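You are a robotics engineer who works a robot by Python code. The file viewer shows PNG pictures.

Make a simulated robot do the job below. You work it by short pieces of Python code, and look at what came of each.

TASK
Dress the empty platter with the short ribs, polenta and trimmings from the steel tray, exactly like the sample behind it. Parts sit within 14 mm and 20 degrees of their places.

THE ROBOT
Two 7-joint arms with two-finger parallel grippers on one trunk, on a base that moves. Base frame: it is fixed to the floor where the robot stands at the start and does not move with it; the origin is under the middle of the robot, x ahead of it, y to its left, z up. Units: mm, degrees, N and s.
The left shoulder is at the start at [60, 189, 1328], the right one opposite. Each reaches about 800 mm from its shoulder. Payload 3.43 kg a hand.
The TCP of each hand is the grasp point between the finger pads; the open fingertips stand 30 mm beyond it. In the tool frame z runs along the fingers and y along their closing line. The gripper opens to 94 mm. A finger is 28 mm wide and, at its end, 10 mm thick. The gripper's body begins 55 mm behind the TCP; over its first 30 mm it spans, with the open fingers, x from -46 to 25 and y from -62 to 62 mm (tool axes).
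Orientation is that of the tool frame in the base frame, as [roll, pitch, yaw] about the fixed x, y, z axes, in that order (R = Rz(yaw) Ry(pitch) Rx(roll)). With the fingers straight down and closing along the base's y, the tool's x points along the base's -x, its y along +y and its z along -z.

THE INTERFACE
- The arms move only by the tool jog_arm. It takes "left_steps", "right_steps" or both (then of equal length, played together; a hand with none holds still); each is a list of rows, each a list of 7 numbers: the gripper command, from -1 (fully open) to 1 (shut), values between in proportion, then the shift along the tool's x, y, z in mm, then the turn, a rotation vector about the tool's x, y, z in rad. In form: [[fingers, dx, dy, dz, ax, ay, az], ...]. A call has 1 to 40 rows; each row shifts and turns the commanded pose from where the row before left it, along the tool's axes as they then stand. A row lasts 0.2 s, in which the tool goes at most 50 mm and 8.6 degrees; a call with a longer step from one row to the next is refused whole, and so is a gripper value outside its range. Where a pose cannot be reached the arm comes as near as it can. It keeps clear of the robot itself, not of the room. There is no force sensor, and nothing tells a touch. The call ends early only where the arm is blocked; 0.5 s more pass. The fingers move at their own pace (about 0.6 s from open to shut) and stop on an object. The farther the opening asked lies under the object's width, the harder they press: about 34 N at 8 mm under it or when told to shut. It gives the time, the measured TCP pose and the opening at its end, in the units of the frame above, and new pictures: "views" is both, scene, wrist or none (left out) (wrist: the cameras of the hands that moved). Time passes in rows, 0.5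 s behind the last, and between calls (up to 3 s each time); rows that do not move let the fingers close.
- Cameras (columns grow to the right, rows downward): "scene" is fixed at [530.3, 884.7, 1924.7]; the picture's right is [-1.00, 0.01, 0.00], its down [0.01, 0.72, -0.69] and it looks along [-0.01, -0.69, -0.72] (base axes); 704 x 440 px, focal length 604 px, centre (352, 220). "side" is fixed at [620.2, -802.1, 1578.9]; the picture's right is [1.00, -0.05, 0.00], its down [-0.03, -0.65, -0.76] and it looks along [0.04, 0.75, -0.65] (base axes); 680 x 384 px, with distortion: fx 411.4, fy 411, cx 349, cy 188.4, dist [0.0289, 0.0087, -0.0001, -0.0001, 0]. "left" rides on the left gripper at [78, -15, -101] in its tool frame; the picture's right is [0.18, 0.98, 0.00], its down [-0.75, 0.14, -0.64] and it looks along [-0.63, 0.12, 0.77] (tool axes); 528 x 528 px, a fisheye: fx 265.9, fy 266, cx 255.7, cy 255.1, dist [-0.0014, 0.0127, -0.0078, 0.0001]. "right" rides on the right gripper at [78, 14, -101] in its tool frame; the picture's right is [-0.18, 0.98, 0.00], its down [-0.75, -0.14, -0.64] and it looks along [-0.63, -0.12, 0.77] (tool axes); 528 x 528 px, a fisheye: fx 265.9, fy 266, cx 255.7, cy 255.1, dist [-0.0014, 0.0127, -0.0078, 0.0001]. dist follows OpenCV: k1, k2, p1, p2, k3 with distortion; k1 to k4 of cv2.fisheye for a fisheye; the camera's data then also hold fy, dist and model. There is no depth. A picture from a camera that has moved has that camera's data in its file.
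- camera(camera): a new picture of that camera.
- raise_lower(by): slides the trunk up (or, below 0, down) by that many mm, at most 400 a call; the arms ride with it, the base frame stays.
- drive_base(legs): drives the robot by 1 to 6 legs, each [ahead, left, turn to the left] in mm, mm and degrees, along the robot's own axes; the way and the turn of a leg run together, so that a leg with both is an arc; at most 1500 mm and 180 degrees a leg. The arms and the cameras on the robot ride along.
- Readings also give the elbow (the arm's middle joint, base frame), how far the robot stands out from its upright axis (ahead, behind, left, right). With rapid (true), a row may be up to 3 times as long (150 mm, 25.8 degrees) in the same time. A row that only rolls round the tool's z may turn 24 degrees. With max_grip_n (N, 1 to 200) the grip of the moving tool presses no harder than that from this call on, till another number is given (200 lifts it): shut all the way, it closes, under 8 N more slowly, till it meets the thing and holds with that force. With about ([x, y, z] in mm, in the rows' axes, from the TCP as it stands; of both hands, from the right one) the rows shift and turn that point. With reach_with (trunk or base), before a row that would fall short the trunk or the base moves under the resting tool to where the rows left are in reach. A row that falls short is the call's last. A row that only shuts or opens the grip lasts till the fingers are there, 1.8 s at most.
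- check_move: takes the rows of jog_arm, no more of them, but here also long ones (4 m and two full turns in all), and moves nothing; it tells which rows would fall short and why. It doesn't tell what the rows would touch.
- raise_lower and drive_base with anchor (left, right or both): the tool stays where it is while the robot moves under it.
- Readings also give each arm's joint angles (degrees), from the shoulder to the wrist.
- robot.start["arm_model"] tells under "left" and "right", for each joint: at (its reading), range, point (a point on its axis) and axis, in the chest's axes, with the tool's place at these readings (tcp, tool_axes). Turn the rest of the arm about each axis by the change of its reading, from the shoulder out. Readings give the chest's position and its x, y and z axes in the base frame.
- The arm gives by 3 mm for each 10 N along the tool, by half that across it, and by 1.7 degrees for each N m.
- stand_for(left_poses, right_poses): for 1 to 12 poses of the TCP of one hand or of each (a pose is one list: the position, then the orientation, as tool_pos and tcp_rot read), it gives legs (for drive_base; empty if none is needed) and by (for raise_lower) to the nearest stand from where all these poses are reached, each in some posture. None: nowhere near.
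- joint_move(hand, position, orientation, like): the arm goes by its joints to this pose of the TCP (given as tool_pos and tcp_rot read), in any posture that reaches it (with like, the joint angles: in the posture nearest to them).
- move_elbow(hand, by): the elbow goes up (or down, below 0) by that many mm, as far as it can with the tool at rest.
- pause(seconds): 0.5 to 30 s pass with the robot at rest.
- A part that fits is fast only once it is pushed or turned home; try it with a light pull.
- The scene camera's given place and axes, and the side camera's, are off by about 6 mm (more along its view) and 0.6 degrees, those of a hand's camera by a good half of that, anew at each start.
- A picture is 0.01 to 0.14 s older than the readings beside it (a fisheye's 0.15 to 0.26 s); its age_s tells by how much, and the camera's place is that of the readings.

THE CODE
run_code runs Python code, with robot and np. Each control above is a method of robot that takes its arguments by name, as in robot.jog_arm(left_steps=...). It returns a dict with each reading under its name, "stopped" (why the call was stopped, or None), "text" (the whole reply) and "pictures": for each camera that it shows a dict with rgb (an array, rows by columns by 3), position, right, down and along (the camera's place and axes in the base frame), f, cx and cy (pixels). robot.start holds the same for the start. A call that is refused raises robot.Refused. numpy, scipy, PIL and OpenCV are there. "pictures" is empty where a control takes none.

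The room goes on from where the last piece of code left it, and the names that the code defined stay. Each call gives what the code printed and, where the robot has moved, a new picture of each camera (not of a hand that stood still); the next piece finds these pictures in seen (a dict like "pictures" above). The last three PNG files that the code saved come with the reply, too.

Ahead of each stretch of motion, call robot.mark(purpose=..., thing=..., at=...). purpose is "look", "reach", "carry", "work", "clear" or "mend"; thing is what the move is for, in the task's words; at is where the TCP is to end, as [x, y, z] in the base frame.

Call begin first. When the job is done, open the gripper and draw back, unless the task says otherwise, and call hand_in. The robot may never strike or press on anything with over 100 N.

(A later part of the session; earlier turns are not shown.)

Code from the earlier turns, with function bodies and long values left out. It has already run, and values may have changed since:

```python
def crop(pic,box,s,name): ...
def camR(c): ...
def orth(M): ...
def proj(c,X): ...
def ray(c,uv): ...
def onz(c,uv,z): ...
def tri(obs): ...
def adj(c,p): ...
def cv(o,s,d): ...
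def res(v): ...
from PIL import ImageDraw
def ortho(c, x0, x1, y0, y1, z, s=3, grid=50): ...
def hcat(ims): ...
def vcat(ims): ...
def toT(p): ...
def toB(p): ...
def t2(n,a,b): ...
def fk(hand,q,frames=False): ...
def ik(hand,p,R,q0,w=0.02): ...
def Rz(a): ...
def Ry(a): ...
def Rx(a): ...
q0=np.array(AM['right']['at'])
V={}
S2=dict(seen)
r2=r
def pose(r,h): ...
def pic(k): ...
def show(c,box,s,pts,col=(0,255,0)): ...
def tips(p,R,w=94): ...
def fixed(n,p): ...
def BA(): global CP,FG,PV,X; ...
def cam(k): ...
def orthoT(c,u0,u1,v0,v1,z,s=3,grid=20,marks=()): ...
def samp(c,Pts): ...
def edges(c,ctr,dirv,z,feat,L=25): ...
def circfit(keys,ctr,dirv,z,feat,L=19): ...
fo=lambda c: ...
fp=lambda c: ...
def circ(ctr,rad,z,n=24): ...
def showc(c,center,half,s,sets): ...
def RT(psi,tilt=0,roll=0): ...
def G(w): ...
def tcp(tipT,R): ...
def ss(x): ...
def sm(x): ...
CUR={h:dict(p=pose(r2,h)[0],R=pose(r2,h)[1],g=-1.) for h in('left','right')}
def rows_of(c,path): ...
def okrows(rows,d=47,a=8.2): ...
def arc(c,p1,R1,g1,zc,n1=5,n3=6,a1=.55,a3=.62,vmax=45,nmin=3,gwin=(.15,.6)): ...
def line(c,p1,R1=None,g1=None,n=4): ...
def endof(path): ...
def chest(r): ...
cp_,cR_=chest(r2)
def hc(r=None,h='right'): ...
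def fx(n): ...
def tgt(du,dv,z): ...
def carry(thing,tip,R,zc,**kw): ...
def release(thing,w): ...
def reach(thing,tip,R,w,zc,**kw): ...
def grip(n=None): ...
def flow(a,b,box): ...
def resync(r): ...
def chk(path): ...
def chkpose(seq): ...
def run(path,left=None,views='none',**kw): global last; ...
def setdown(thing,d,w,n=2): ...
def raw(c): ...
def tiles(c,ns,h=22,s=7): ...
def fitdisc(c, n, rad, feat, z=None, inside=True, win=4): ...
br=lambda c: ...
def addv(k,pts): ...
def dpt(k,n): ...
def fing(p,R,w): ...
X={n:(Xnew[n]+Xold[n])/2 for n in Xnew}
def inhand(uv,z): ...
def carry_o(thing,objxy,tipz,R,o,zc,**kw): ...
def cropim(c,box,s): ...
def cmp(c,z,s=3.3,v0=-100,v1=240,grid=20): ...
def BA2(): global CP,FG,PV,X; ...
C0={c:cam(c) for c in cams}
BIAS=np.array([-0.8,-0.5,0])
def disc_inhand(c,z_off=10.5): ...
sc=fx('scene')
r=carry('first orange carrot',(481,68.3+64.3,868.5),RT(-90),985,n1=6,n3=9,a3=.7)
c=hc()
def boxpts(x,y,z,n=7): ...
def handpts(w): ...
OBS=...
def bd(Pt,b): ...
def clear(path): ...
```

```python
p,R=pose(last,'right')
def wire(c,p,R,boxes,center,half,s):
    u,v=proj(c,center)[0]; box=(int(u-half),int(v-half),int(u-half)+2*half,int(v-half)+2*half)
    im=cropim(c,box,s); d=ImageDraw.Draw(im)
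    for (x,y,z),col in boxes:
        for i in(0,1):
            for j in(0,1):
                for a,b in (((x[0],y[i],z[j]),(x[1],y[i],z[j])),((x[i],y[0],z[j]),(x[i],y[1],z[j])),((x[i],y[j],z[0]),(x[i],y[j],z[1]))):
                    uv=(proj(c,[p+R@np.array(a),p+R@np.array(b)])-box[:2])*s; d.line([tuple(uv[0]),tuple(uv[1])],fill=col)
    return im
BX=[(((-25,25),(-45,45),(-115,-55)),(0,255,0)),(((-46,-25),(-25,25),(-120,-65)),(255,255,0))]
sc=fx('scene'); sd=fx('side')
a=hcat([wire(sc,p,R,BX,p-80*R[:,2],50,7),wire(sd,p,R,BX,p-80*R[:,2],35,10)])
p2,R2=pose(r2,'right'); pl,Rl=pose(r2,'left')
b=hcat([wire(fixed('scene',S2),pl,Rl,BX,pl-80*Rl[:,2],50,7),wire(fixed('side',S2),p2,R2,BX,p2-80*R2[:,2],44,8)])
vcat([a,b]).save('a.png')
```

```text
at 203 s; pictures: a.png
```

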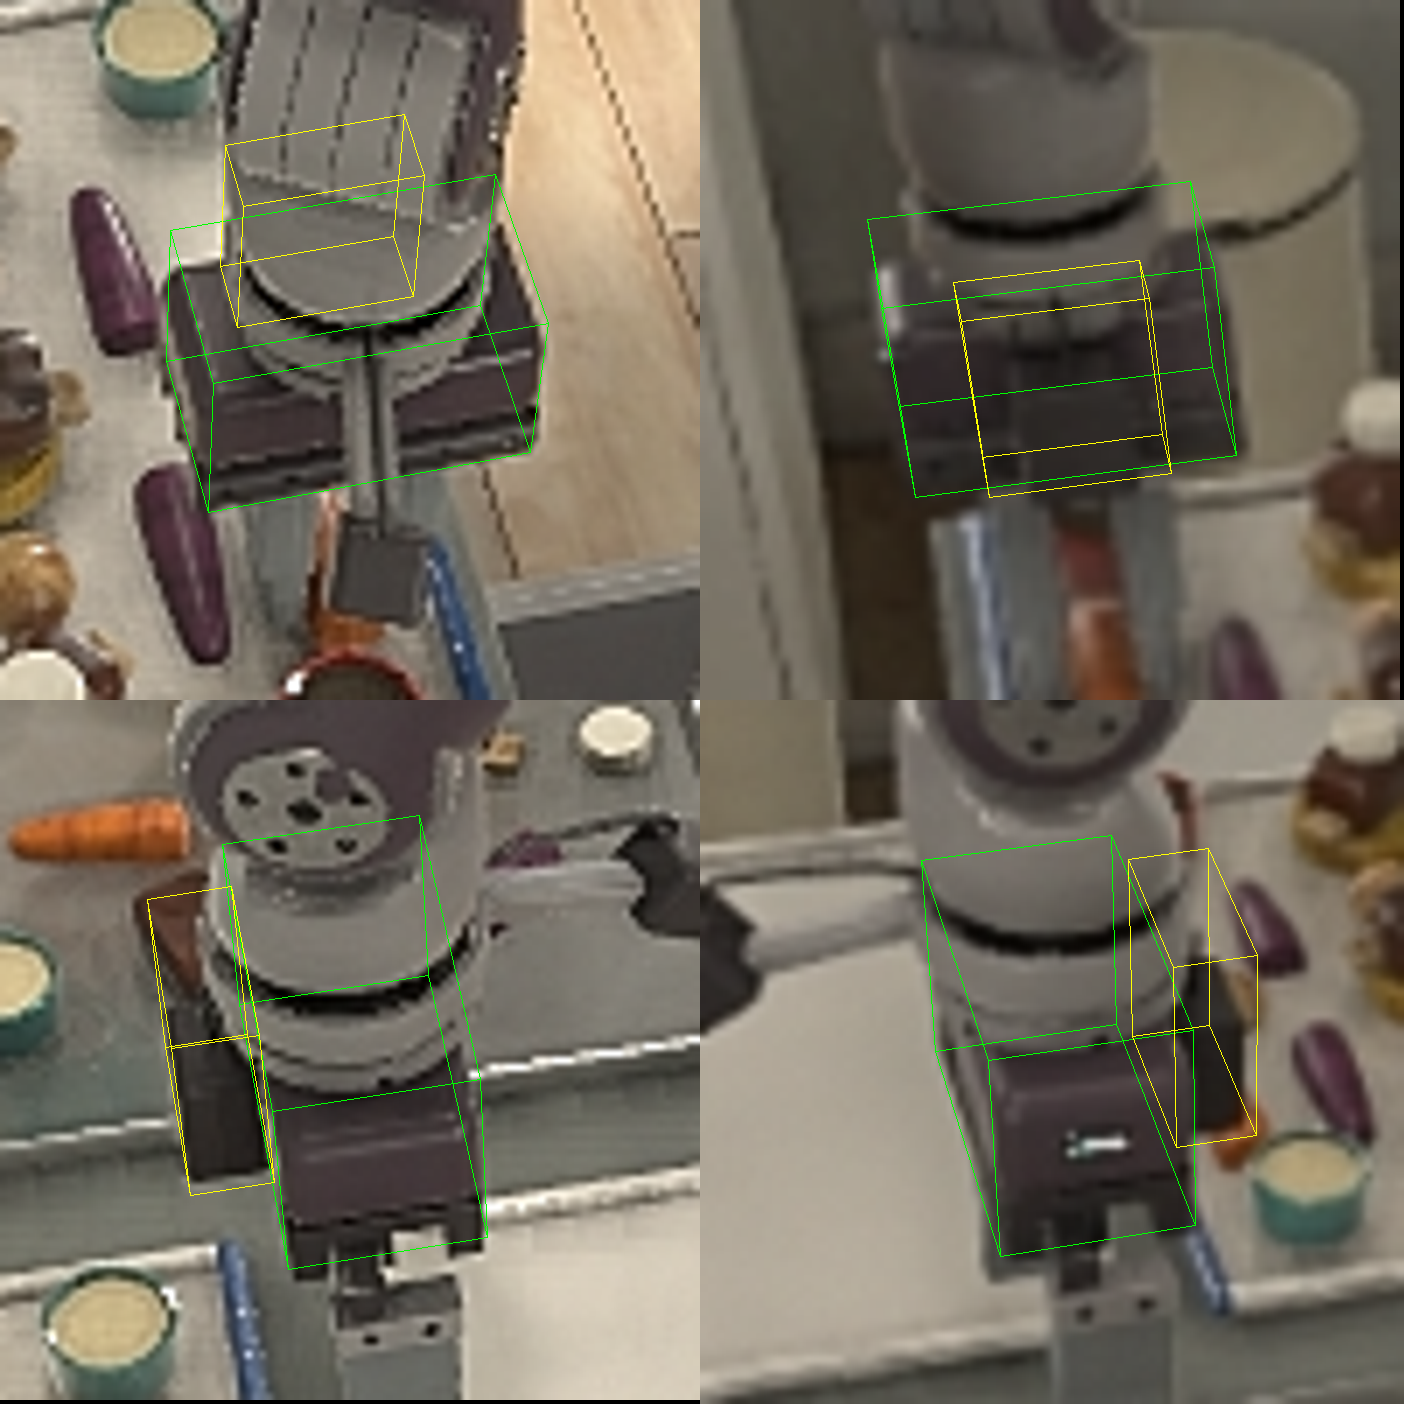

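```python
def handpts(w):
    d={}
    d['fing']=np.vstack([boxpts((-14,14),(s*w/2,s*(w/2+10)),(12,30),4) for s in(-1,1)]+[boxpts((-14,14),(s*w/2,s*(w/2+17)),(-55,12),4) for s in(-1,1)])
    d['body']=np.vstack([boxpts((-26,26),(-47,47),(-112,-55)),boxpts((-47,-25),(-25,25),(-118,-64),5),boxpts((-36,-25),(-36,36),(-115,-60),5)])
    a=np.linspace(0,2*np.pi,24); d['wrist']=np.array([[(38 if z>-170 else 48)*np.cos(t),(38 if z>-170 else 48)*np.sin(t),z] for t in a for z in np.linspace(-250,-112,12)])
    d['cam']=boxpts((60,100),(-5,33),(-125,-82),3)
    return d
for tl in (6,10,14):
    R=RT(-103.2,tl); p=tcp(np.array([745.9,-509.2,865.5])-BIAS,R); path=arc(CUR['right'],p,R,G(37),985,n1=6,n3=8); print(tl,clear(path))
for psi in(-35,-45,-55):
  for tl in (25,30,35,40):
    R=RT(psi,tl); edge=np.array([796,-530,875.]); tip=edge-toT(R@np.array([14,0,0])); p=tcp(tip-BIAS,R)
    print(psi,tl,clear([(p,R,1)]))
```

```text
6 {('fing', 'rack'): 29.7, ('body', 'rack'): 8.1, ('body', 'shelf'): 15.3, ('wrist', 'rack'): 23.6, ('wrist', 'shelf'): 21.1}
10 {('fing', 'rack'): 29.9, ('body', 'rack'): 14.9, ('body', 'shelf'): 23.9}
14 {('body', 'rack'): 21.8}
-35 25 {('fing', 'wall'): 17.5, ('fing', 'rack'): 4.9, ('body', 'wall'): 16.8, ('body', 'rack'): -9.7, ('wrist', 'rack'): 19.5, ('wrist', 'shelf'): 25.7}
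-35 30 {('fing', 'wall'): 18.4, ('fing', 'rack'): 6.3, ('body', 'wall'): 23.5, ('body', 'rack'): -4.6, ('wrist', 'rack'): 28.6}
-35 35 {('fing', 'wall'): 19.5, ('fing', 'rack'): 7.7, ('body', 'rack'): 2.1}
-35 40 {('fing', 'wall'): 20.7, ('fing', 'rack'): 8.5, ('body', 'rack'): 9.6}
-45 25 {('fing', 'wall'): 19.0, ('fing', 'rack'): 4.0, ('body', 'wall'): 10.5, ('body', 'rack'): -4.5, ('wrist', 'rack'): 26.6}
-45 30 {('fing', 'wall'): 19.8, ('fing', 'rack'): 4.8, ('body', 'wall'): 16.3, ('body', 'rack'): 1.5}
-45 35 {('fing', 'wall'): 20.7, ('fing', 'rack'): 5.7, ('body', 'wall'): 22.1, ('body', 'rack'): 9.6}
-45 40 {('fing', 'wall'): 21.8, ('fing', 'rack'): 6.8, ('body', 'wall'): 27.7, ('body', 'rack'): 17.4}
-55 25 {('fing', 'wall'): 19.9, ('fing', 'rack'): 2.5, ('body', 'wall'): 5.3, ('body', 'rack'): 1.8}
-55 30 {('fing', 'wall'): 21.3, ('fing', 'rack'): 3.4, ('body', 'wall'): 10.0, ('body', 'rack'): 9.7}
-55 35 {('fing', 'wall'): 22.7, ('fing', 'rack'): 4.5, ('body', 'wall'): 14.7, ('body', 'rack'): 17.1}
-55 40 {('fing', 'wall'): 23.5, ('fing', 'rack'): 5.7, ('body', 'wall'): 19.3, ('body', 'rack'): 24.5}
at 203 s; pictures: none, as the robot has not moved
```

```python
release('first orange carrot',28)
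r=reach('second orange carrot',(746.2,-508.8,866),RT(-103.2,11),37,982,n1=7,n3=9,gwin=(.3,.8),a1=.6,a3=.65)
c=hc(); sc=fx('scene')
hcat([cropim(c,(170,130,400,320),4),cropim(sc,(205,260,425,420),3.5)]).save('a.png')
```

```text
t 203.5 rows 1 tip [479.5 133.1 868.9] err [-2.2  0.   0.4] [-0.   0.2  0.3] gap 27.9 q [-59.9, 42.7, 35.5, 81.0, 0.6, 20.7, 148.9] stop None
t 210.2 rows 32 tip [ 746.4 -509.7  866.2] err [-0.7 -1.5  0.3] [ 0.3 -0.1  0.3] gap 35.6 q [27.9, 73.5, 12.9, 44.9, -14.4, 46.6, 84.6] stop None
at 210 s; pictures: scene, right, side, a.png
```

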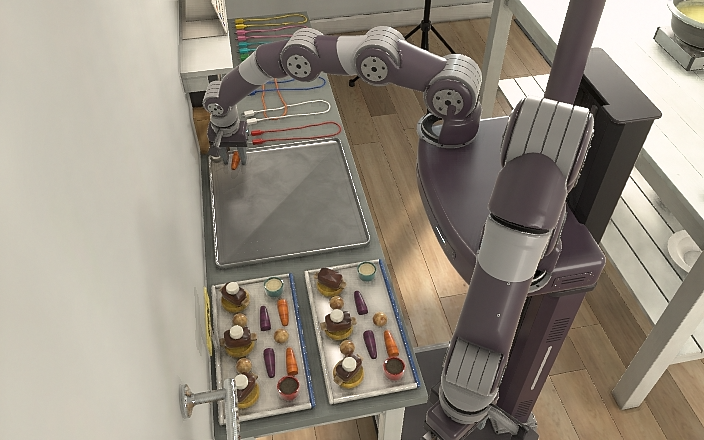

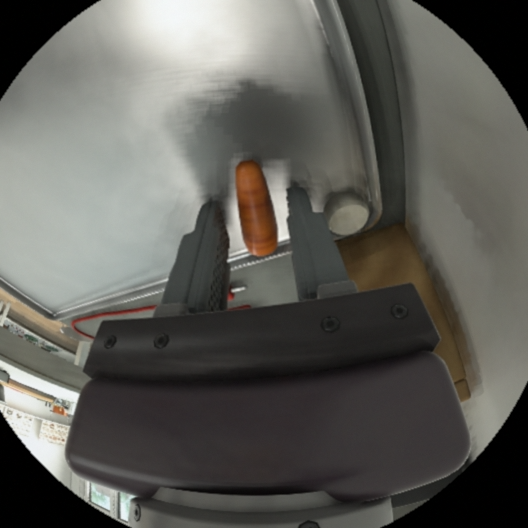

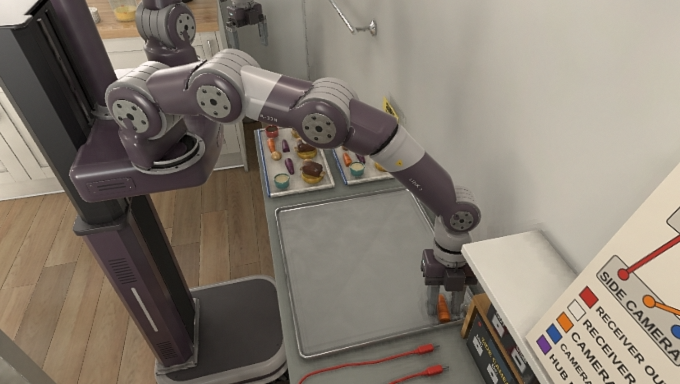

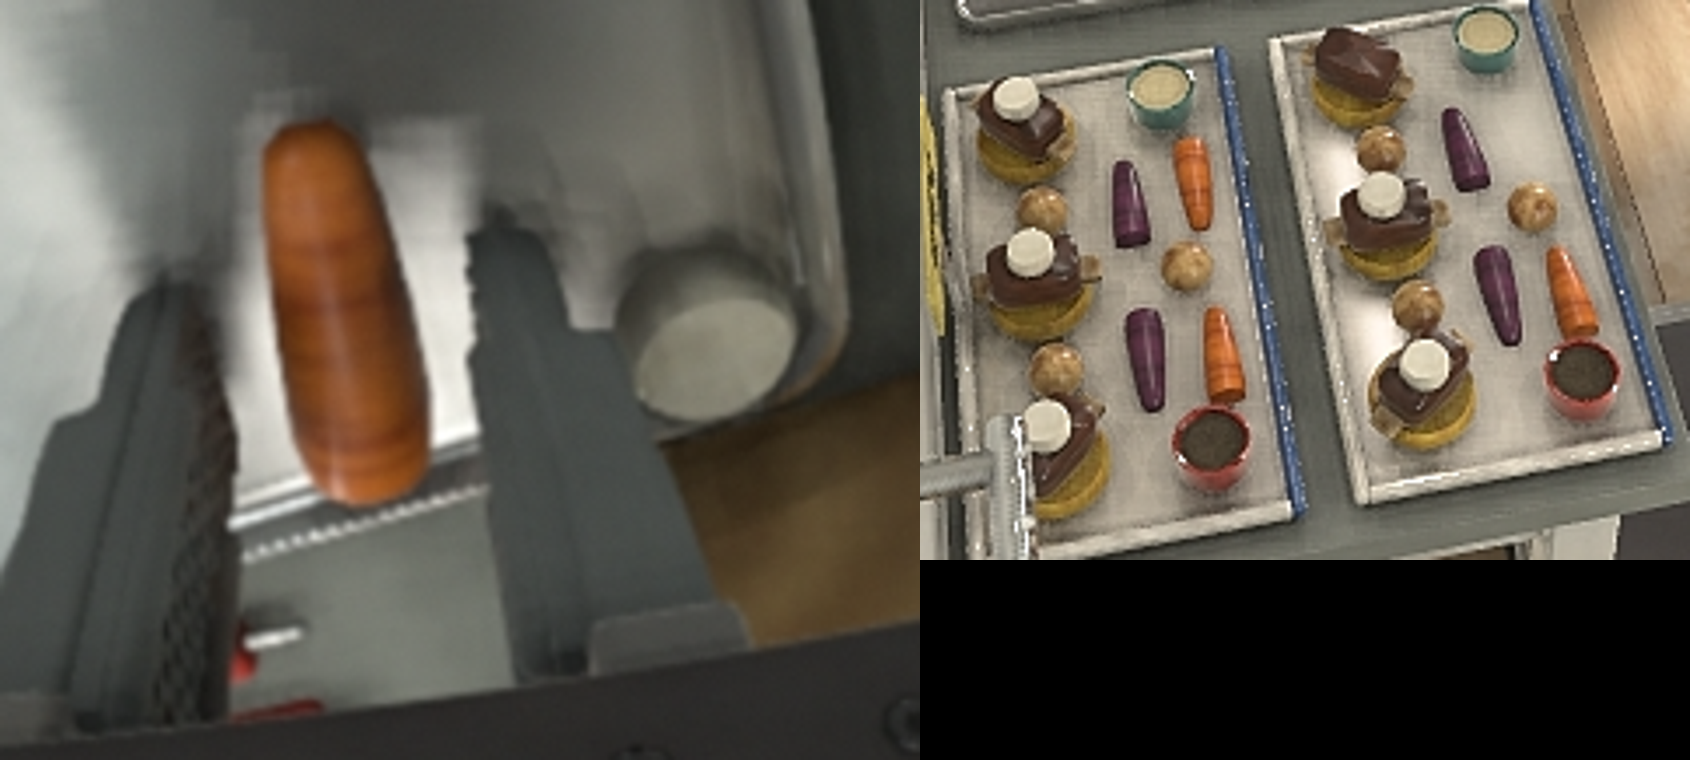

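```python
r=grip()
assert 14<r['right_finger_gap']<26
g1=hc(); V['g_co2']=g1; print(toT(g1['position']))
R=RT(-90,11); tip=(480.5,68.3-61,870)
print(clear(arc(CUR['right'],tcp(np.array(tip)-BIAS,R),R,1.0,975,n1=7,n3=9,a1=.4,a3=.7)))
r=carry('second orange carrot',tip,R,975,n1=7,n3=9,a1=.4,a3=.7)
c=hc()
orthoT(c,430,560,-80,100,872,6,10,marks=[(*tgt(-57,-27,0)[:2],1),(*tgt(-57,-89.5,0)[:2],1)]).save('a.png')
hcat([orthoT(k,765,835,-570,-495,876,7,10,marks=[(796,-530,12)]) for k in (g1,V['g_o1'],C0['scene'])]).save('b.png')
```

```text
t 211.8 rows 1 tip [ 746.3 -509.5  866.3] err [-0.8 -1.2  0.3] [ 0.  -0.   0.4] gap 19.2 q [27.8, 73.5, 12.9, 44.9, -14.6, 46.7, 84.9] stop None
[ 780.8 -414.   979.5]
{('body', 'rack'): 17.0}
t 217.4 rows 27 tip [480.3   7.3 871.4] err [-1.  -0.4  1.4] [-0.2 -0.1  0. ] gap 19.1 q [-53.1, 30.4, 50.1, 87.9, -18.7, 21.5, 160.9] stop None
at 217 s; pictures: scene, right, side, a.png, b.png
```

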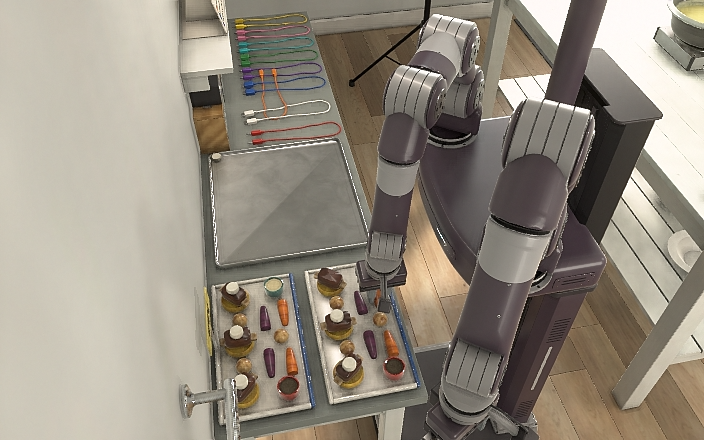

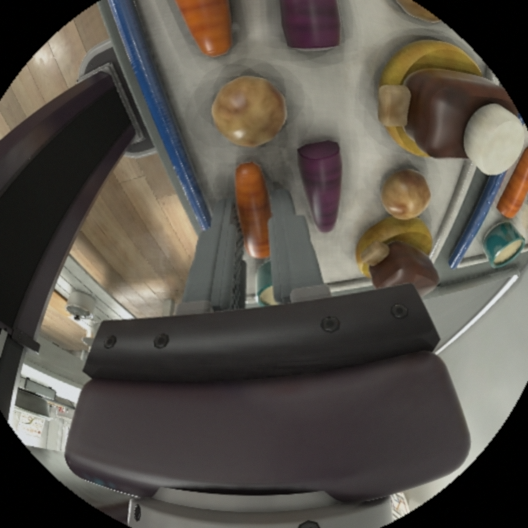

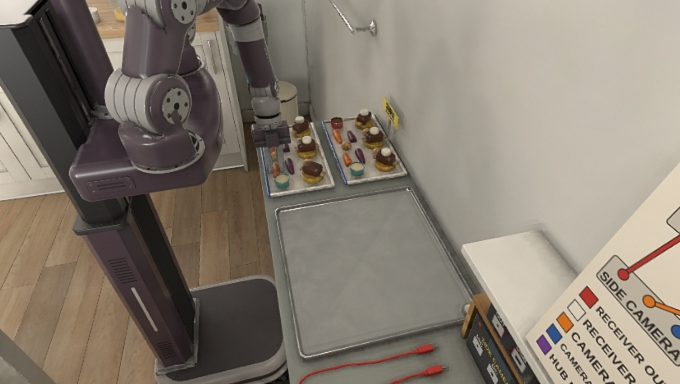

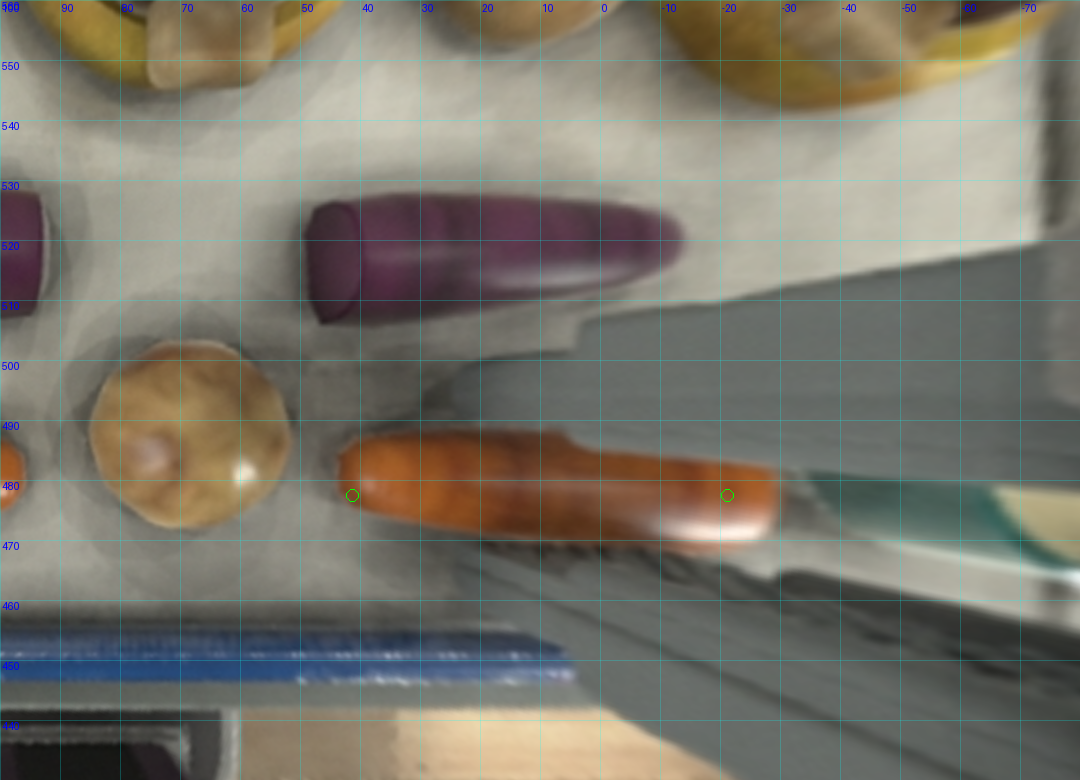

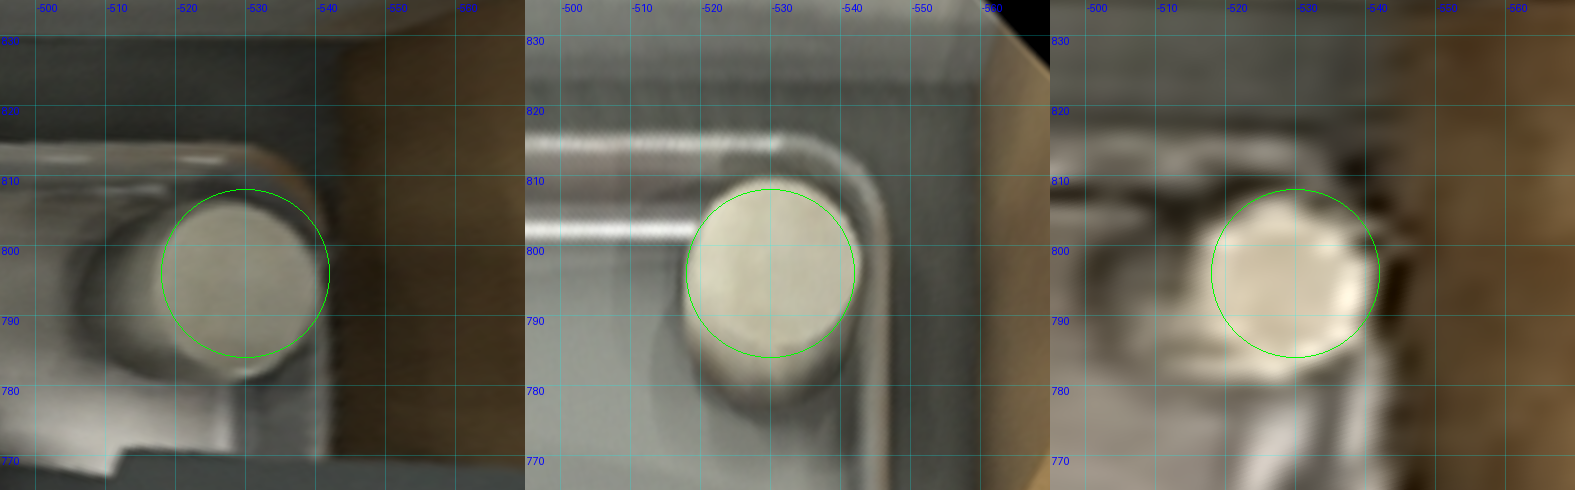

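```python
Rd=RT(-48,38); ED=np.array([795.3,-530,875.])
def edge_tcp(e,R): return tcp(np.array(e)-toT(R@np.array([14,0,0]))-BIAS,R)
back=np.array([-np.cos(np.radians(48)),np.sin(np.radians(48)),0])
ph=edge_tcp(ED+back*3+[0,0,9],Rd)
c0=dict(CUR['right']); c0['g']=G(27)
pathA=arc(c0,ph,Rd,1.0,975,n1=6,n3=10,a1=.6,a3=.35,gwin=(.25,.7))
print(len(pathA),clear(pathA),chk(pathA))
print([ (toT(p+30*R[:,2]).round(0).tolist()) for p,R,g in pathA])
pd=edge_tcp(ED-[0,0,2.3],Rd); pe=edge_tcp(ED+back*45-[0,0,2.3],Rd)
print(chk(pathA+[(pd,Rd,1),(pe,Rd,1)]),clear([(pd,Rd,1)]))
for tl in (8,12,16):
    R=RT(-48,tl); e=ED+back*45; print(tl,e,clear([(tcp(np.array([e[0],e[1],866])-BIAS,R),R,G(40))]))
```

```text
26 {('fing', 'wall'): 24.5, ('fing', 'rack'): 8.1, ('body', 'wall'): 25.7, ('body', 'rack'): 19.2} every row is in reach
[[481.0, 8.0, 876.0], [481.0, 8.0, 890.0], [481.0, 8.0, 908.0], [482.0, 7.0, 926.0], [486.0, 0.0, 940.0], [494.0, -15.0, 946.0], [507.0, -37.0, 946.0], [525.0, -68.0, 946.0], [547.0, -105.0, 946.0], [570.0, -145.0, 947.0], [593.0, -184.0, 947.0], [616.0, -224.0, 947.0], [640.0, -263.0, 948.0], [663.0, -303.0, 948.0], [686.0, -342.0, 949.0], [709.0, -381.0, 949.0], [733.0, -420.0, 948.0], [755.0, -458.0, 944.0], [773.0, -489.0, 938.0], [787.0, -512.0, 930.0], [796.0, -527.0, 922.0], [801.0, -535.0, 913.0], [801.0, -535.0, 905.0], [801.0, -535.0, 899.0], [801.0, -535.0, 894.0], [801.0, -535.0, 893.0]]
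every row is in reach {('fing', 'wall'): 22.5, ('fing', 'rack'): 5.9, ('body', 'wall'): 23.7, ('body', 'rack'): 16.8}
8 [ 765.2 -496.6  875. ] {('body', 'rack'): 20.8}
12 [ 765.2 -496.6  875. ] {('body', 'rack'): 26.1}
16 [ 765.2 -496.6  875. ] {}
at 217 s; pictures: scene, side
```

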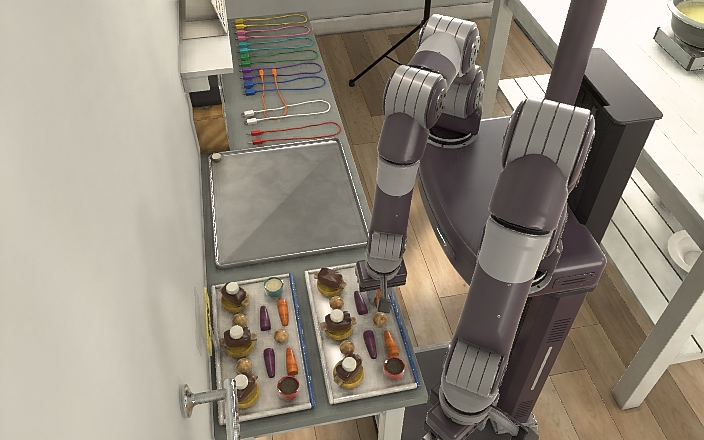

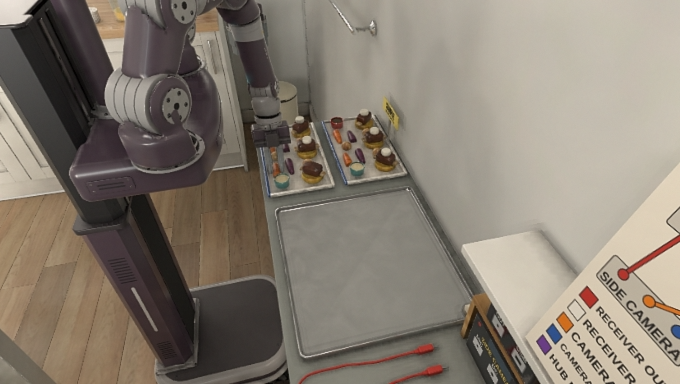

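```python
release('second orange carrot',26.5)
ph=edge_tcp(ED+back*7+[0,0,9],Rd)
robot.mark(purpose='reach',thing='third white disc, in the tray corner',at=ph.tolist())
path=arc(CUR['right'],ph,Rd,1.0,975,n1=6,n3=10,a1=.6,a3=.3,gwin=(.25,.7)); path.append(path[-1])
r=run(path)
c=hc(); V['h_w3']=c; p,R=pose(last,'right'); print(toT(c['position']),'edge',toT(p+R@np.array([14,0,30])))
hcat([showc(c,toB(ED),60,6,[(circ(ED,12,875),(0,255,0)),(np.array([p+R@np.array([14,y,30]) for y in(-10,0,10)]),(255,0,0))]),showc(fx('scene'),toB(ED),30,12,[(circ(ED,12,875),(0,255,0)),(np.array([p+R@np.array([x,y,30]) for y in(-10,10) for x in(-14,14)]),(255,0,0))])]).save('a.png')
```

```text
t 217.9 rows 1 tip [480.2   7.2 870.4] err [-1.1 -0.5  0.4] [-0.3 -0.1  0.1] gap 27.2 q [-53.2, 30.5, 49.9, 87.8, -18.4, 21.7, 160.8] stop None
t 224.3 rows 27 tip [ 796.1 -533.9  892.6] err [-2.7 -1.4 -0.1] [-0.1  0.  -0.1] gap 0.1 q [26.7, 55.2, 38.3, 51.4, -94.6, 13.0, 111.8] stop None
[ 712.6 -420.7  945.4] edge [ 788.7 -525.7  883.9]
at 224 s; pictures: scene, right, side, a.png
```

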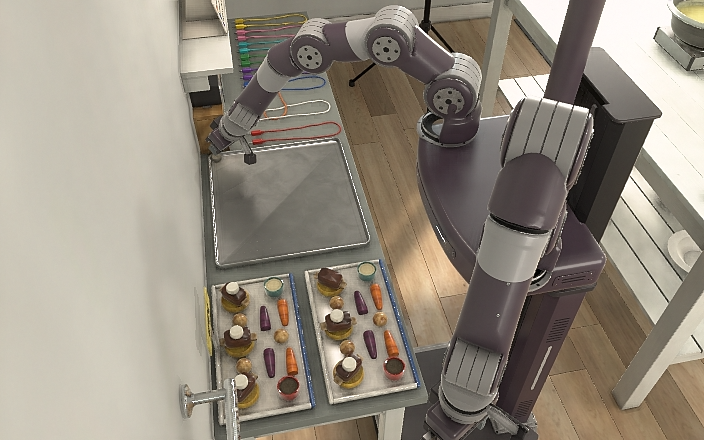

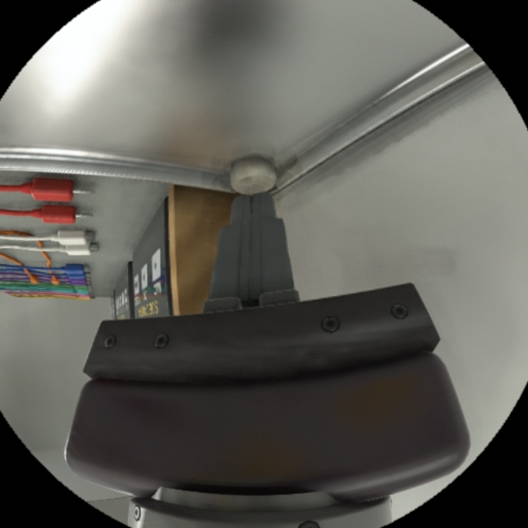

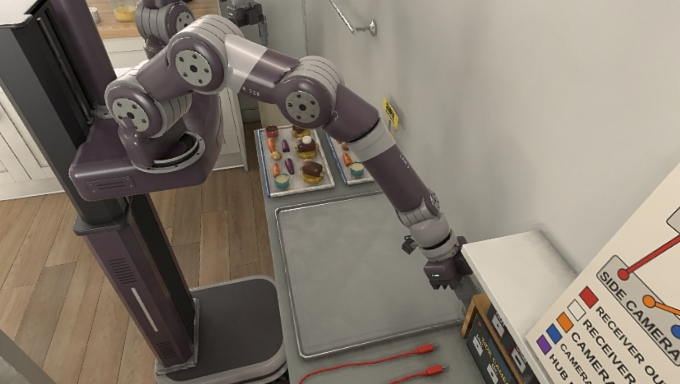

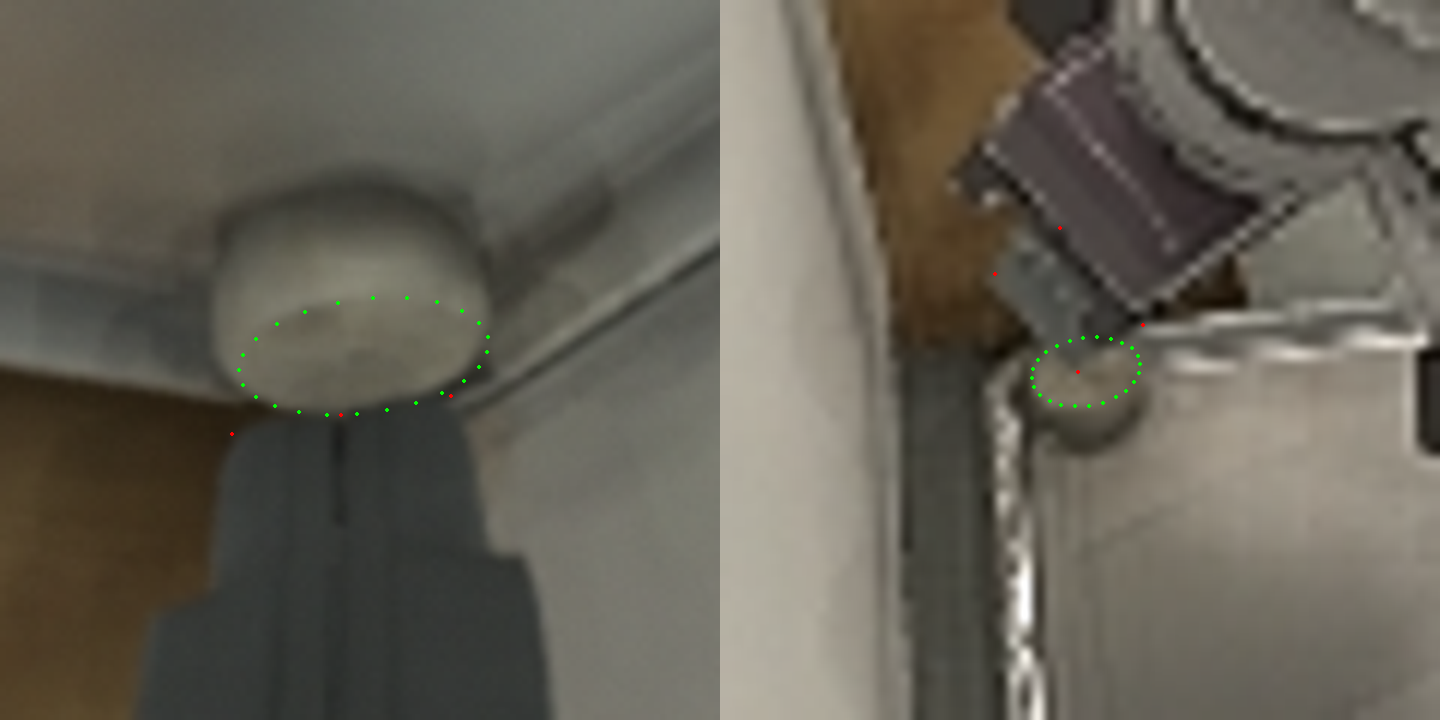

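```python
c0=CUR['right']; pd=c0['p']+toB(np.array([6.2,-4.2,-11.3])); pe=pd+toB(back*45)
robot.mark(purpose='work',thing='third white disc: slide it out of the tray corner',at=pe.tolist())
path=[]
for hx,hz in ((.3,.1),(.75,.35),(1,.65),(1,.9),(1,1)):
    d=pd-c0['p']; path.append((c0['p']+np.array([d[0]*hx,d[1]*hx,d[2]*hz]),Rd,1.0))
path+=line(endof(path),pe,n=8)
r=run(path)
c=hc(); p,R=pose(last,'right'); E2=toT(p+R@np.array([14,0,30])); print('edge',E2)
hcat([showc(c,toB(E2),70,5,[(circ(ED,12,875),(0,255,0)),(circ(E2,12,875),(255,0,0))]),showc(fx('scene'),toB(E2),30,12,[(circ(ED,12,875),(0,255,0)),(circ(E2,12,875),(255,0,0))])]).save('a.png')
```

```text
t 227.1 rows 13 tip [ 777.2 -504.4  884.2] err [ 2.1 -1.   2.6] [-0.4 -0.5  0.2] gap 0.1 q [24.6, 45.4, 57.1, 44.5, -102.3, 14.6, 121.3] stop None
edge [ 769.9 -496.3  875.4]
at 227 s; pictures: scene, right, side, a.png
```

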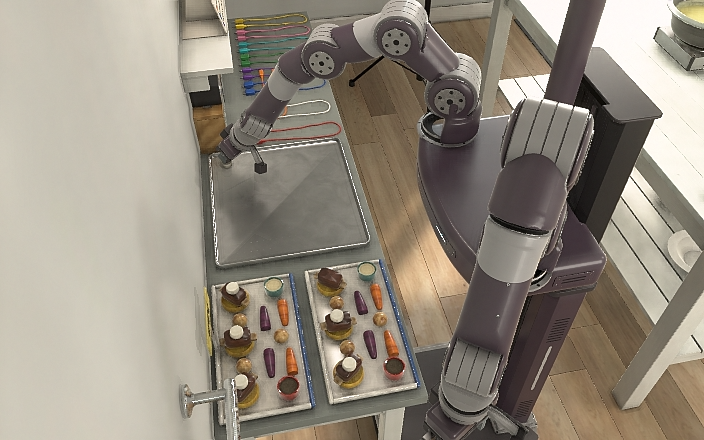

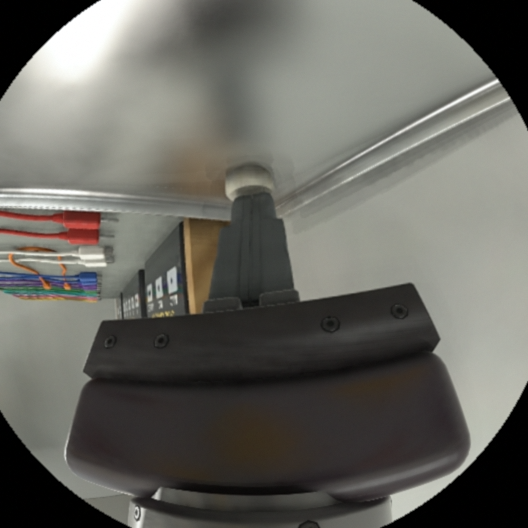

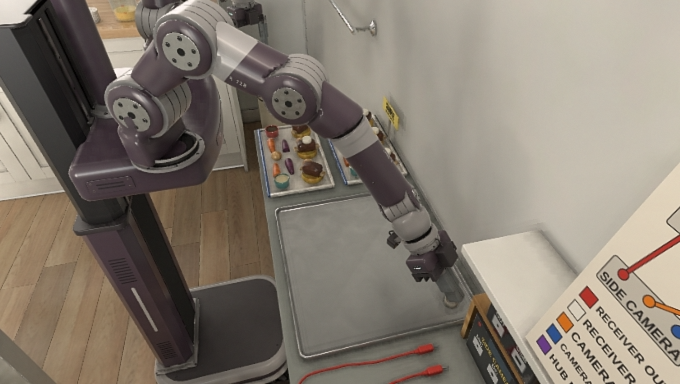

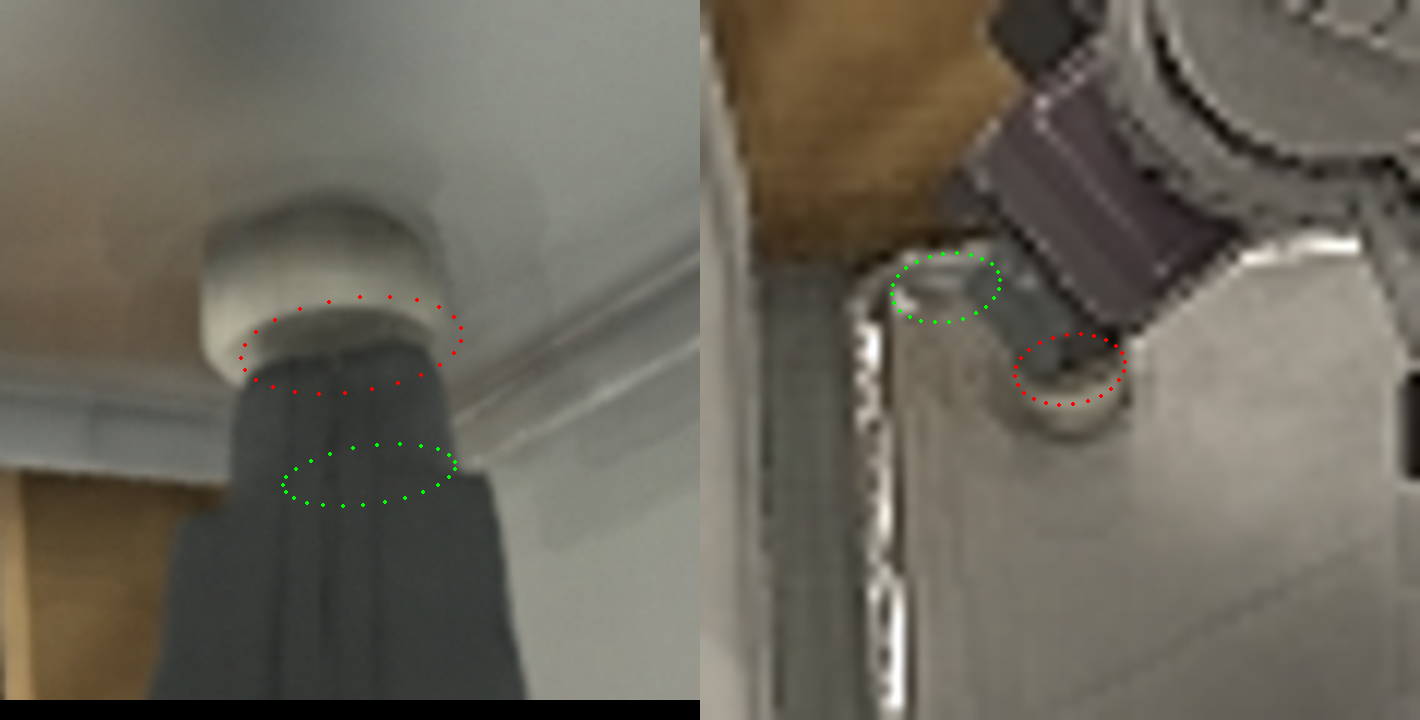

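```python
Rg=RT(-48,10); DW=np.array([769.,-499,875])
pg=tcp(np.array([DW[0],DW[1],886])-BIAS,Rg)
robot.mark(purpose='reach',thing='third white disc',at=pg.tolist())
path=arc(CUR['right'],pg,Rg,G(40),pg[2]+4,n1=3,n3=2,a1=.8,a3=.1,gwin=(.05,.6),nmin=9); path.append(path[-1])
print(clear(path),[round(float(min((p+R@np.array([x,0,30]))[2] for x in(-14,14))),1) for p,R,g in path])
r=run(path)
c=hc(); X['tmp']=toB(DW); x,e=fitdisc(c,'tmp',12,br,win=5); del X['tmp']; print(x,e)
orthoT(c,720,830,-560,-450,875,7,10,marks=[(*DW[:2],12)]).save('a.png')
```

```text
{('fing', 'rack'): 28.1, ('body', 'wall'): 28.8, ('body', 'rack'): 21.0} [876.5, 883.5, 887.2, 886.8, 886.5, 886.5, 886.9, 885.4, 883.6, 883.6]
t 229.4 rows 10 tip [ 769.3 -499.2  886. ] err [-0.6 -0.6 -0. ] [-0.  -0.2 -0.3] gap 40.4 q [28.9, 79.3, -12.0, 69.7, -5.8, 33.5, 23.8] stop None
[ 765.  -495.4   13.5] 0.6979767233872964
at 229 s; pictures: scene, right, side, a.png
```

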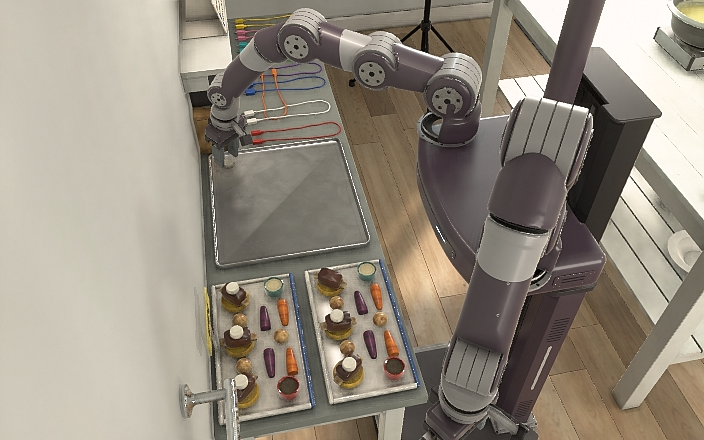

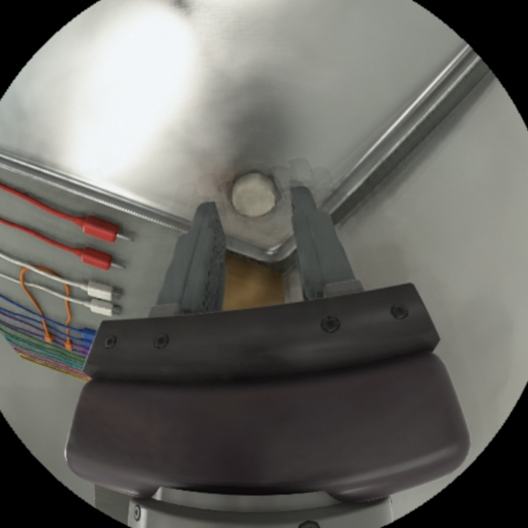

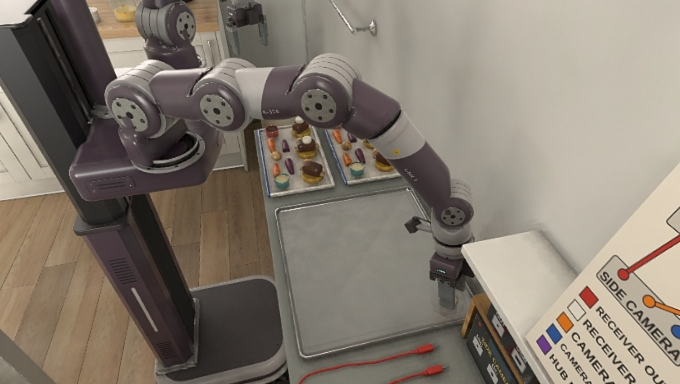

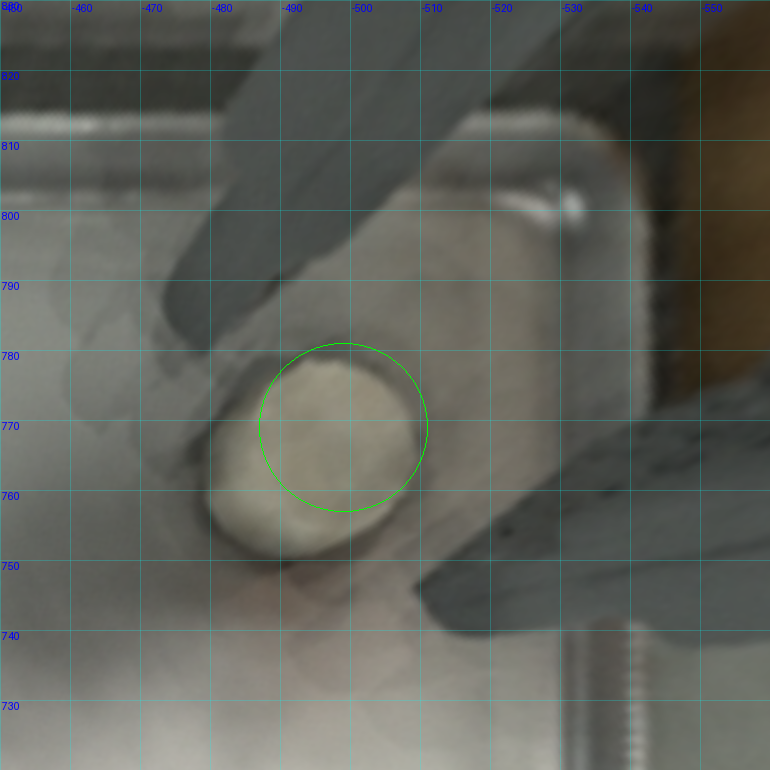

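```python
pg=tcp(np.array([767.2,-497.5,866.3])-BIAS,Rg)
robot.mark(purpose='reach',thing='third white disc',at=pg.tolist())
r=run(line(CUR['right'],pg,n=4)+[(pg,Rg,1.0)])
assert 20<r['right_finger_gap']<30
g1=hc(); p,R=pose(last,'right'); tip=toT(p+30*R[:,2])
a=orthoT(g1,730,810,-540,-460,875,7,10,marks=[(766.5,-497,12),tip[:2]])
d=np.array([766.5,-497])-tip[:2]; ax=back[:2]; d=ax*(d@ax)
r=carry('third white disc',(574.3-d[0],-41.5-d[1],866.3+44),Rg,990,n1=7,n3=8,a1=.4)
c=hc()
hcat([a,cropim(g1,(180,130,340,290),3.5),cropim(c,(180,130,340,290),3.5)]).save('a.png')
```

```text
t 231.8 rows 5 tip [ 766.5 -498.1  866.4] err [-1.5 -1.1  0.2] [-0.   0.1 -0. ] gap 25.5 q [28.8, 81.5, -11.3, 68.1, -6.3, 32.4, 24.3] stop None
t 236.7 rows 23 tip [573.9 -42.  911.4] err [-1.6 -0.3  1.1] [-0.2  0.1 -0.1] gap 25.5 q [-37.1, 36.3, 26.4, 106.6, -45.6, 14.1, 129.9] stop None
at 237 s; pictures: scene, right, side, a.png
```

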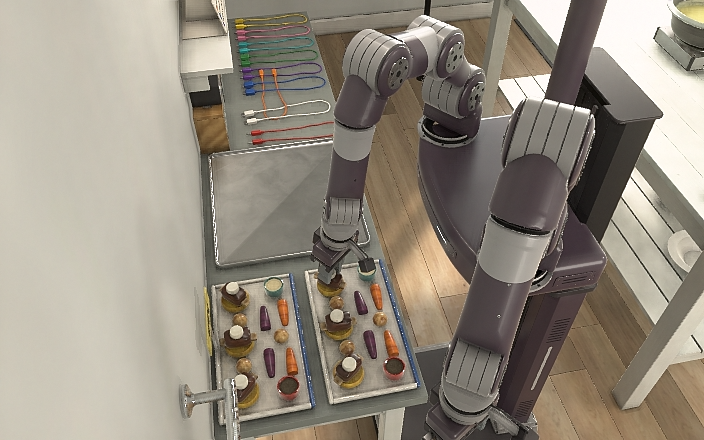

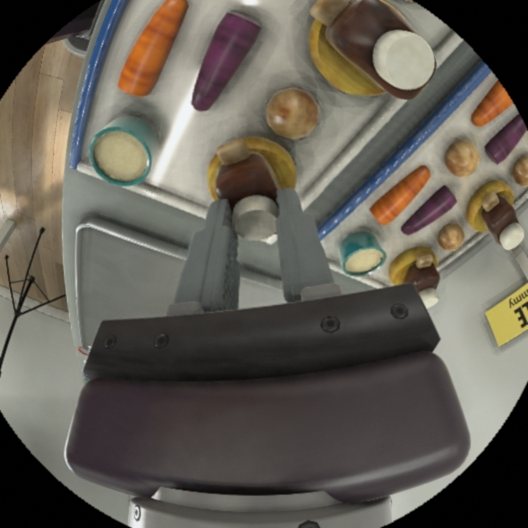

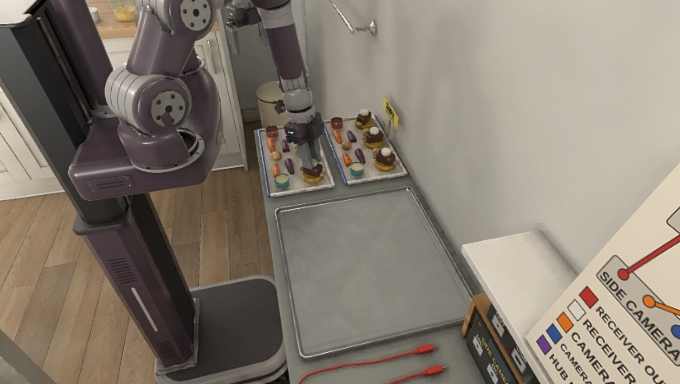

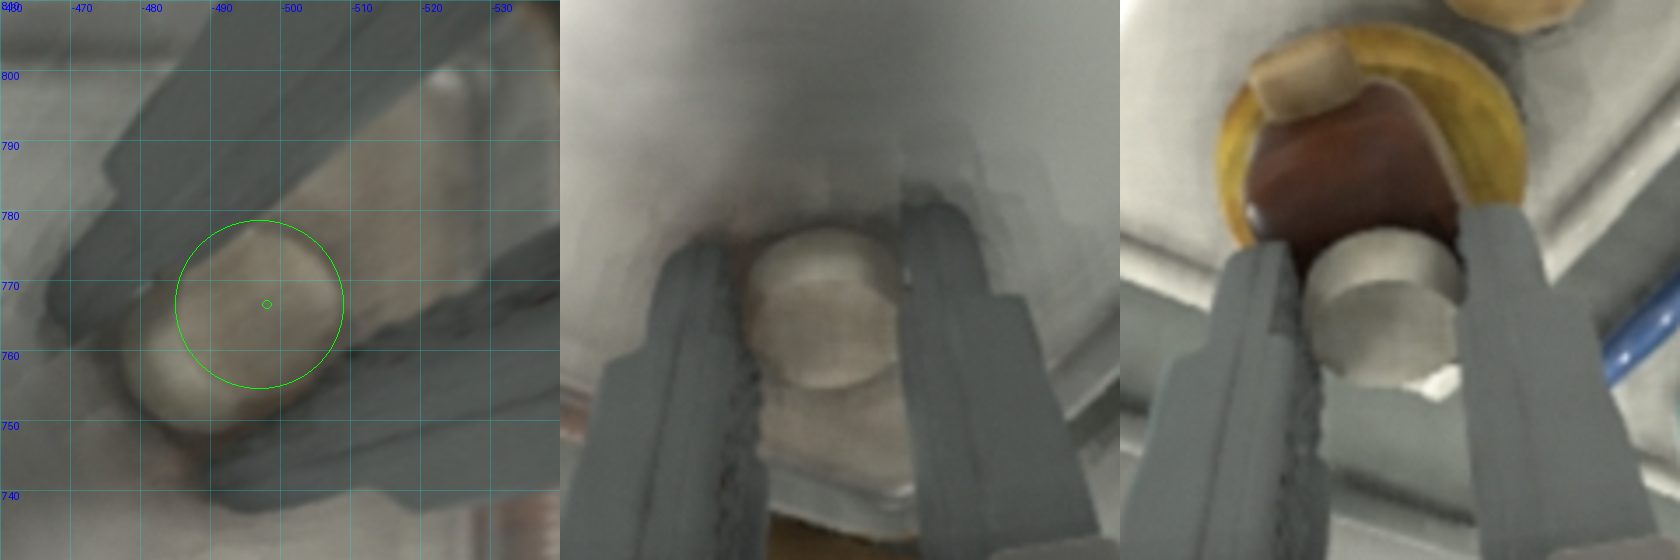

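```python
release('third white disc',35)
pf=toB([600,-170,1060.]); Rf=RT(-48,0)
robot.mark(purpose='clear',thing='dressed platter',at=pf.tolist())
path=arc(CUR['right'],pf,Rf,-1.0,1060,n1=8,a1=.35,nmin=11,gwin=(.1,.9)); path.append(path[-1])
r=run(path)
c=hc(); sc=fx('scene'); sd=fx('side')
cropim(sc,(200,250,430,430),5).save('a.png')
def both(c,z): return vcat([orthoT(c,644.9,834.9,-100.3,239.7,z,3,20),orthoT(c,440,630,-100,240,z,3,20)])
both(sc,873).save('b.png'); both(c,873).save('c.png')
```

```text
t 237.7 rows 1 tip [574.2 -41.6 911.1] err [-1.4 -0.   0.9] [0.  0.2 0.1] gap 34.6 q [-37.1, 36.2, 26.4, 106.8, -45.6, 13.8, 129.6] stop None
t 241.0 rows 12 tip [ 597.8 -170.6 1028.8] err [-2.2 -0.6 -1.2] [ 0.  -0.1  0.1] gap 94.2 q [-7.7, 22.9, 8.7, 123.6, 0.0, 24.7, 55.6] stop None
at 241 s; pictures: scene, right, side, a.png, b.png, c.png
```

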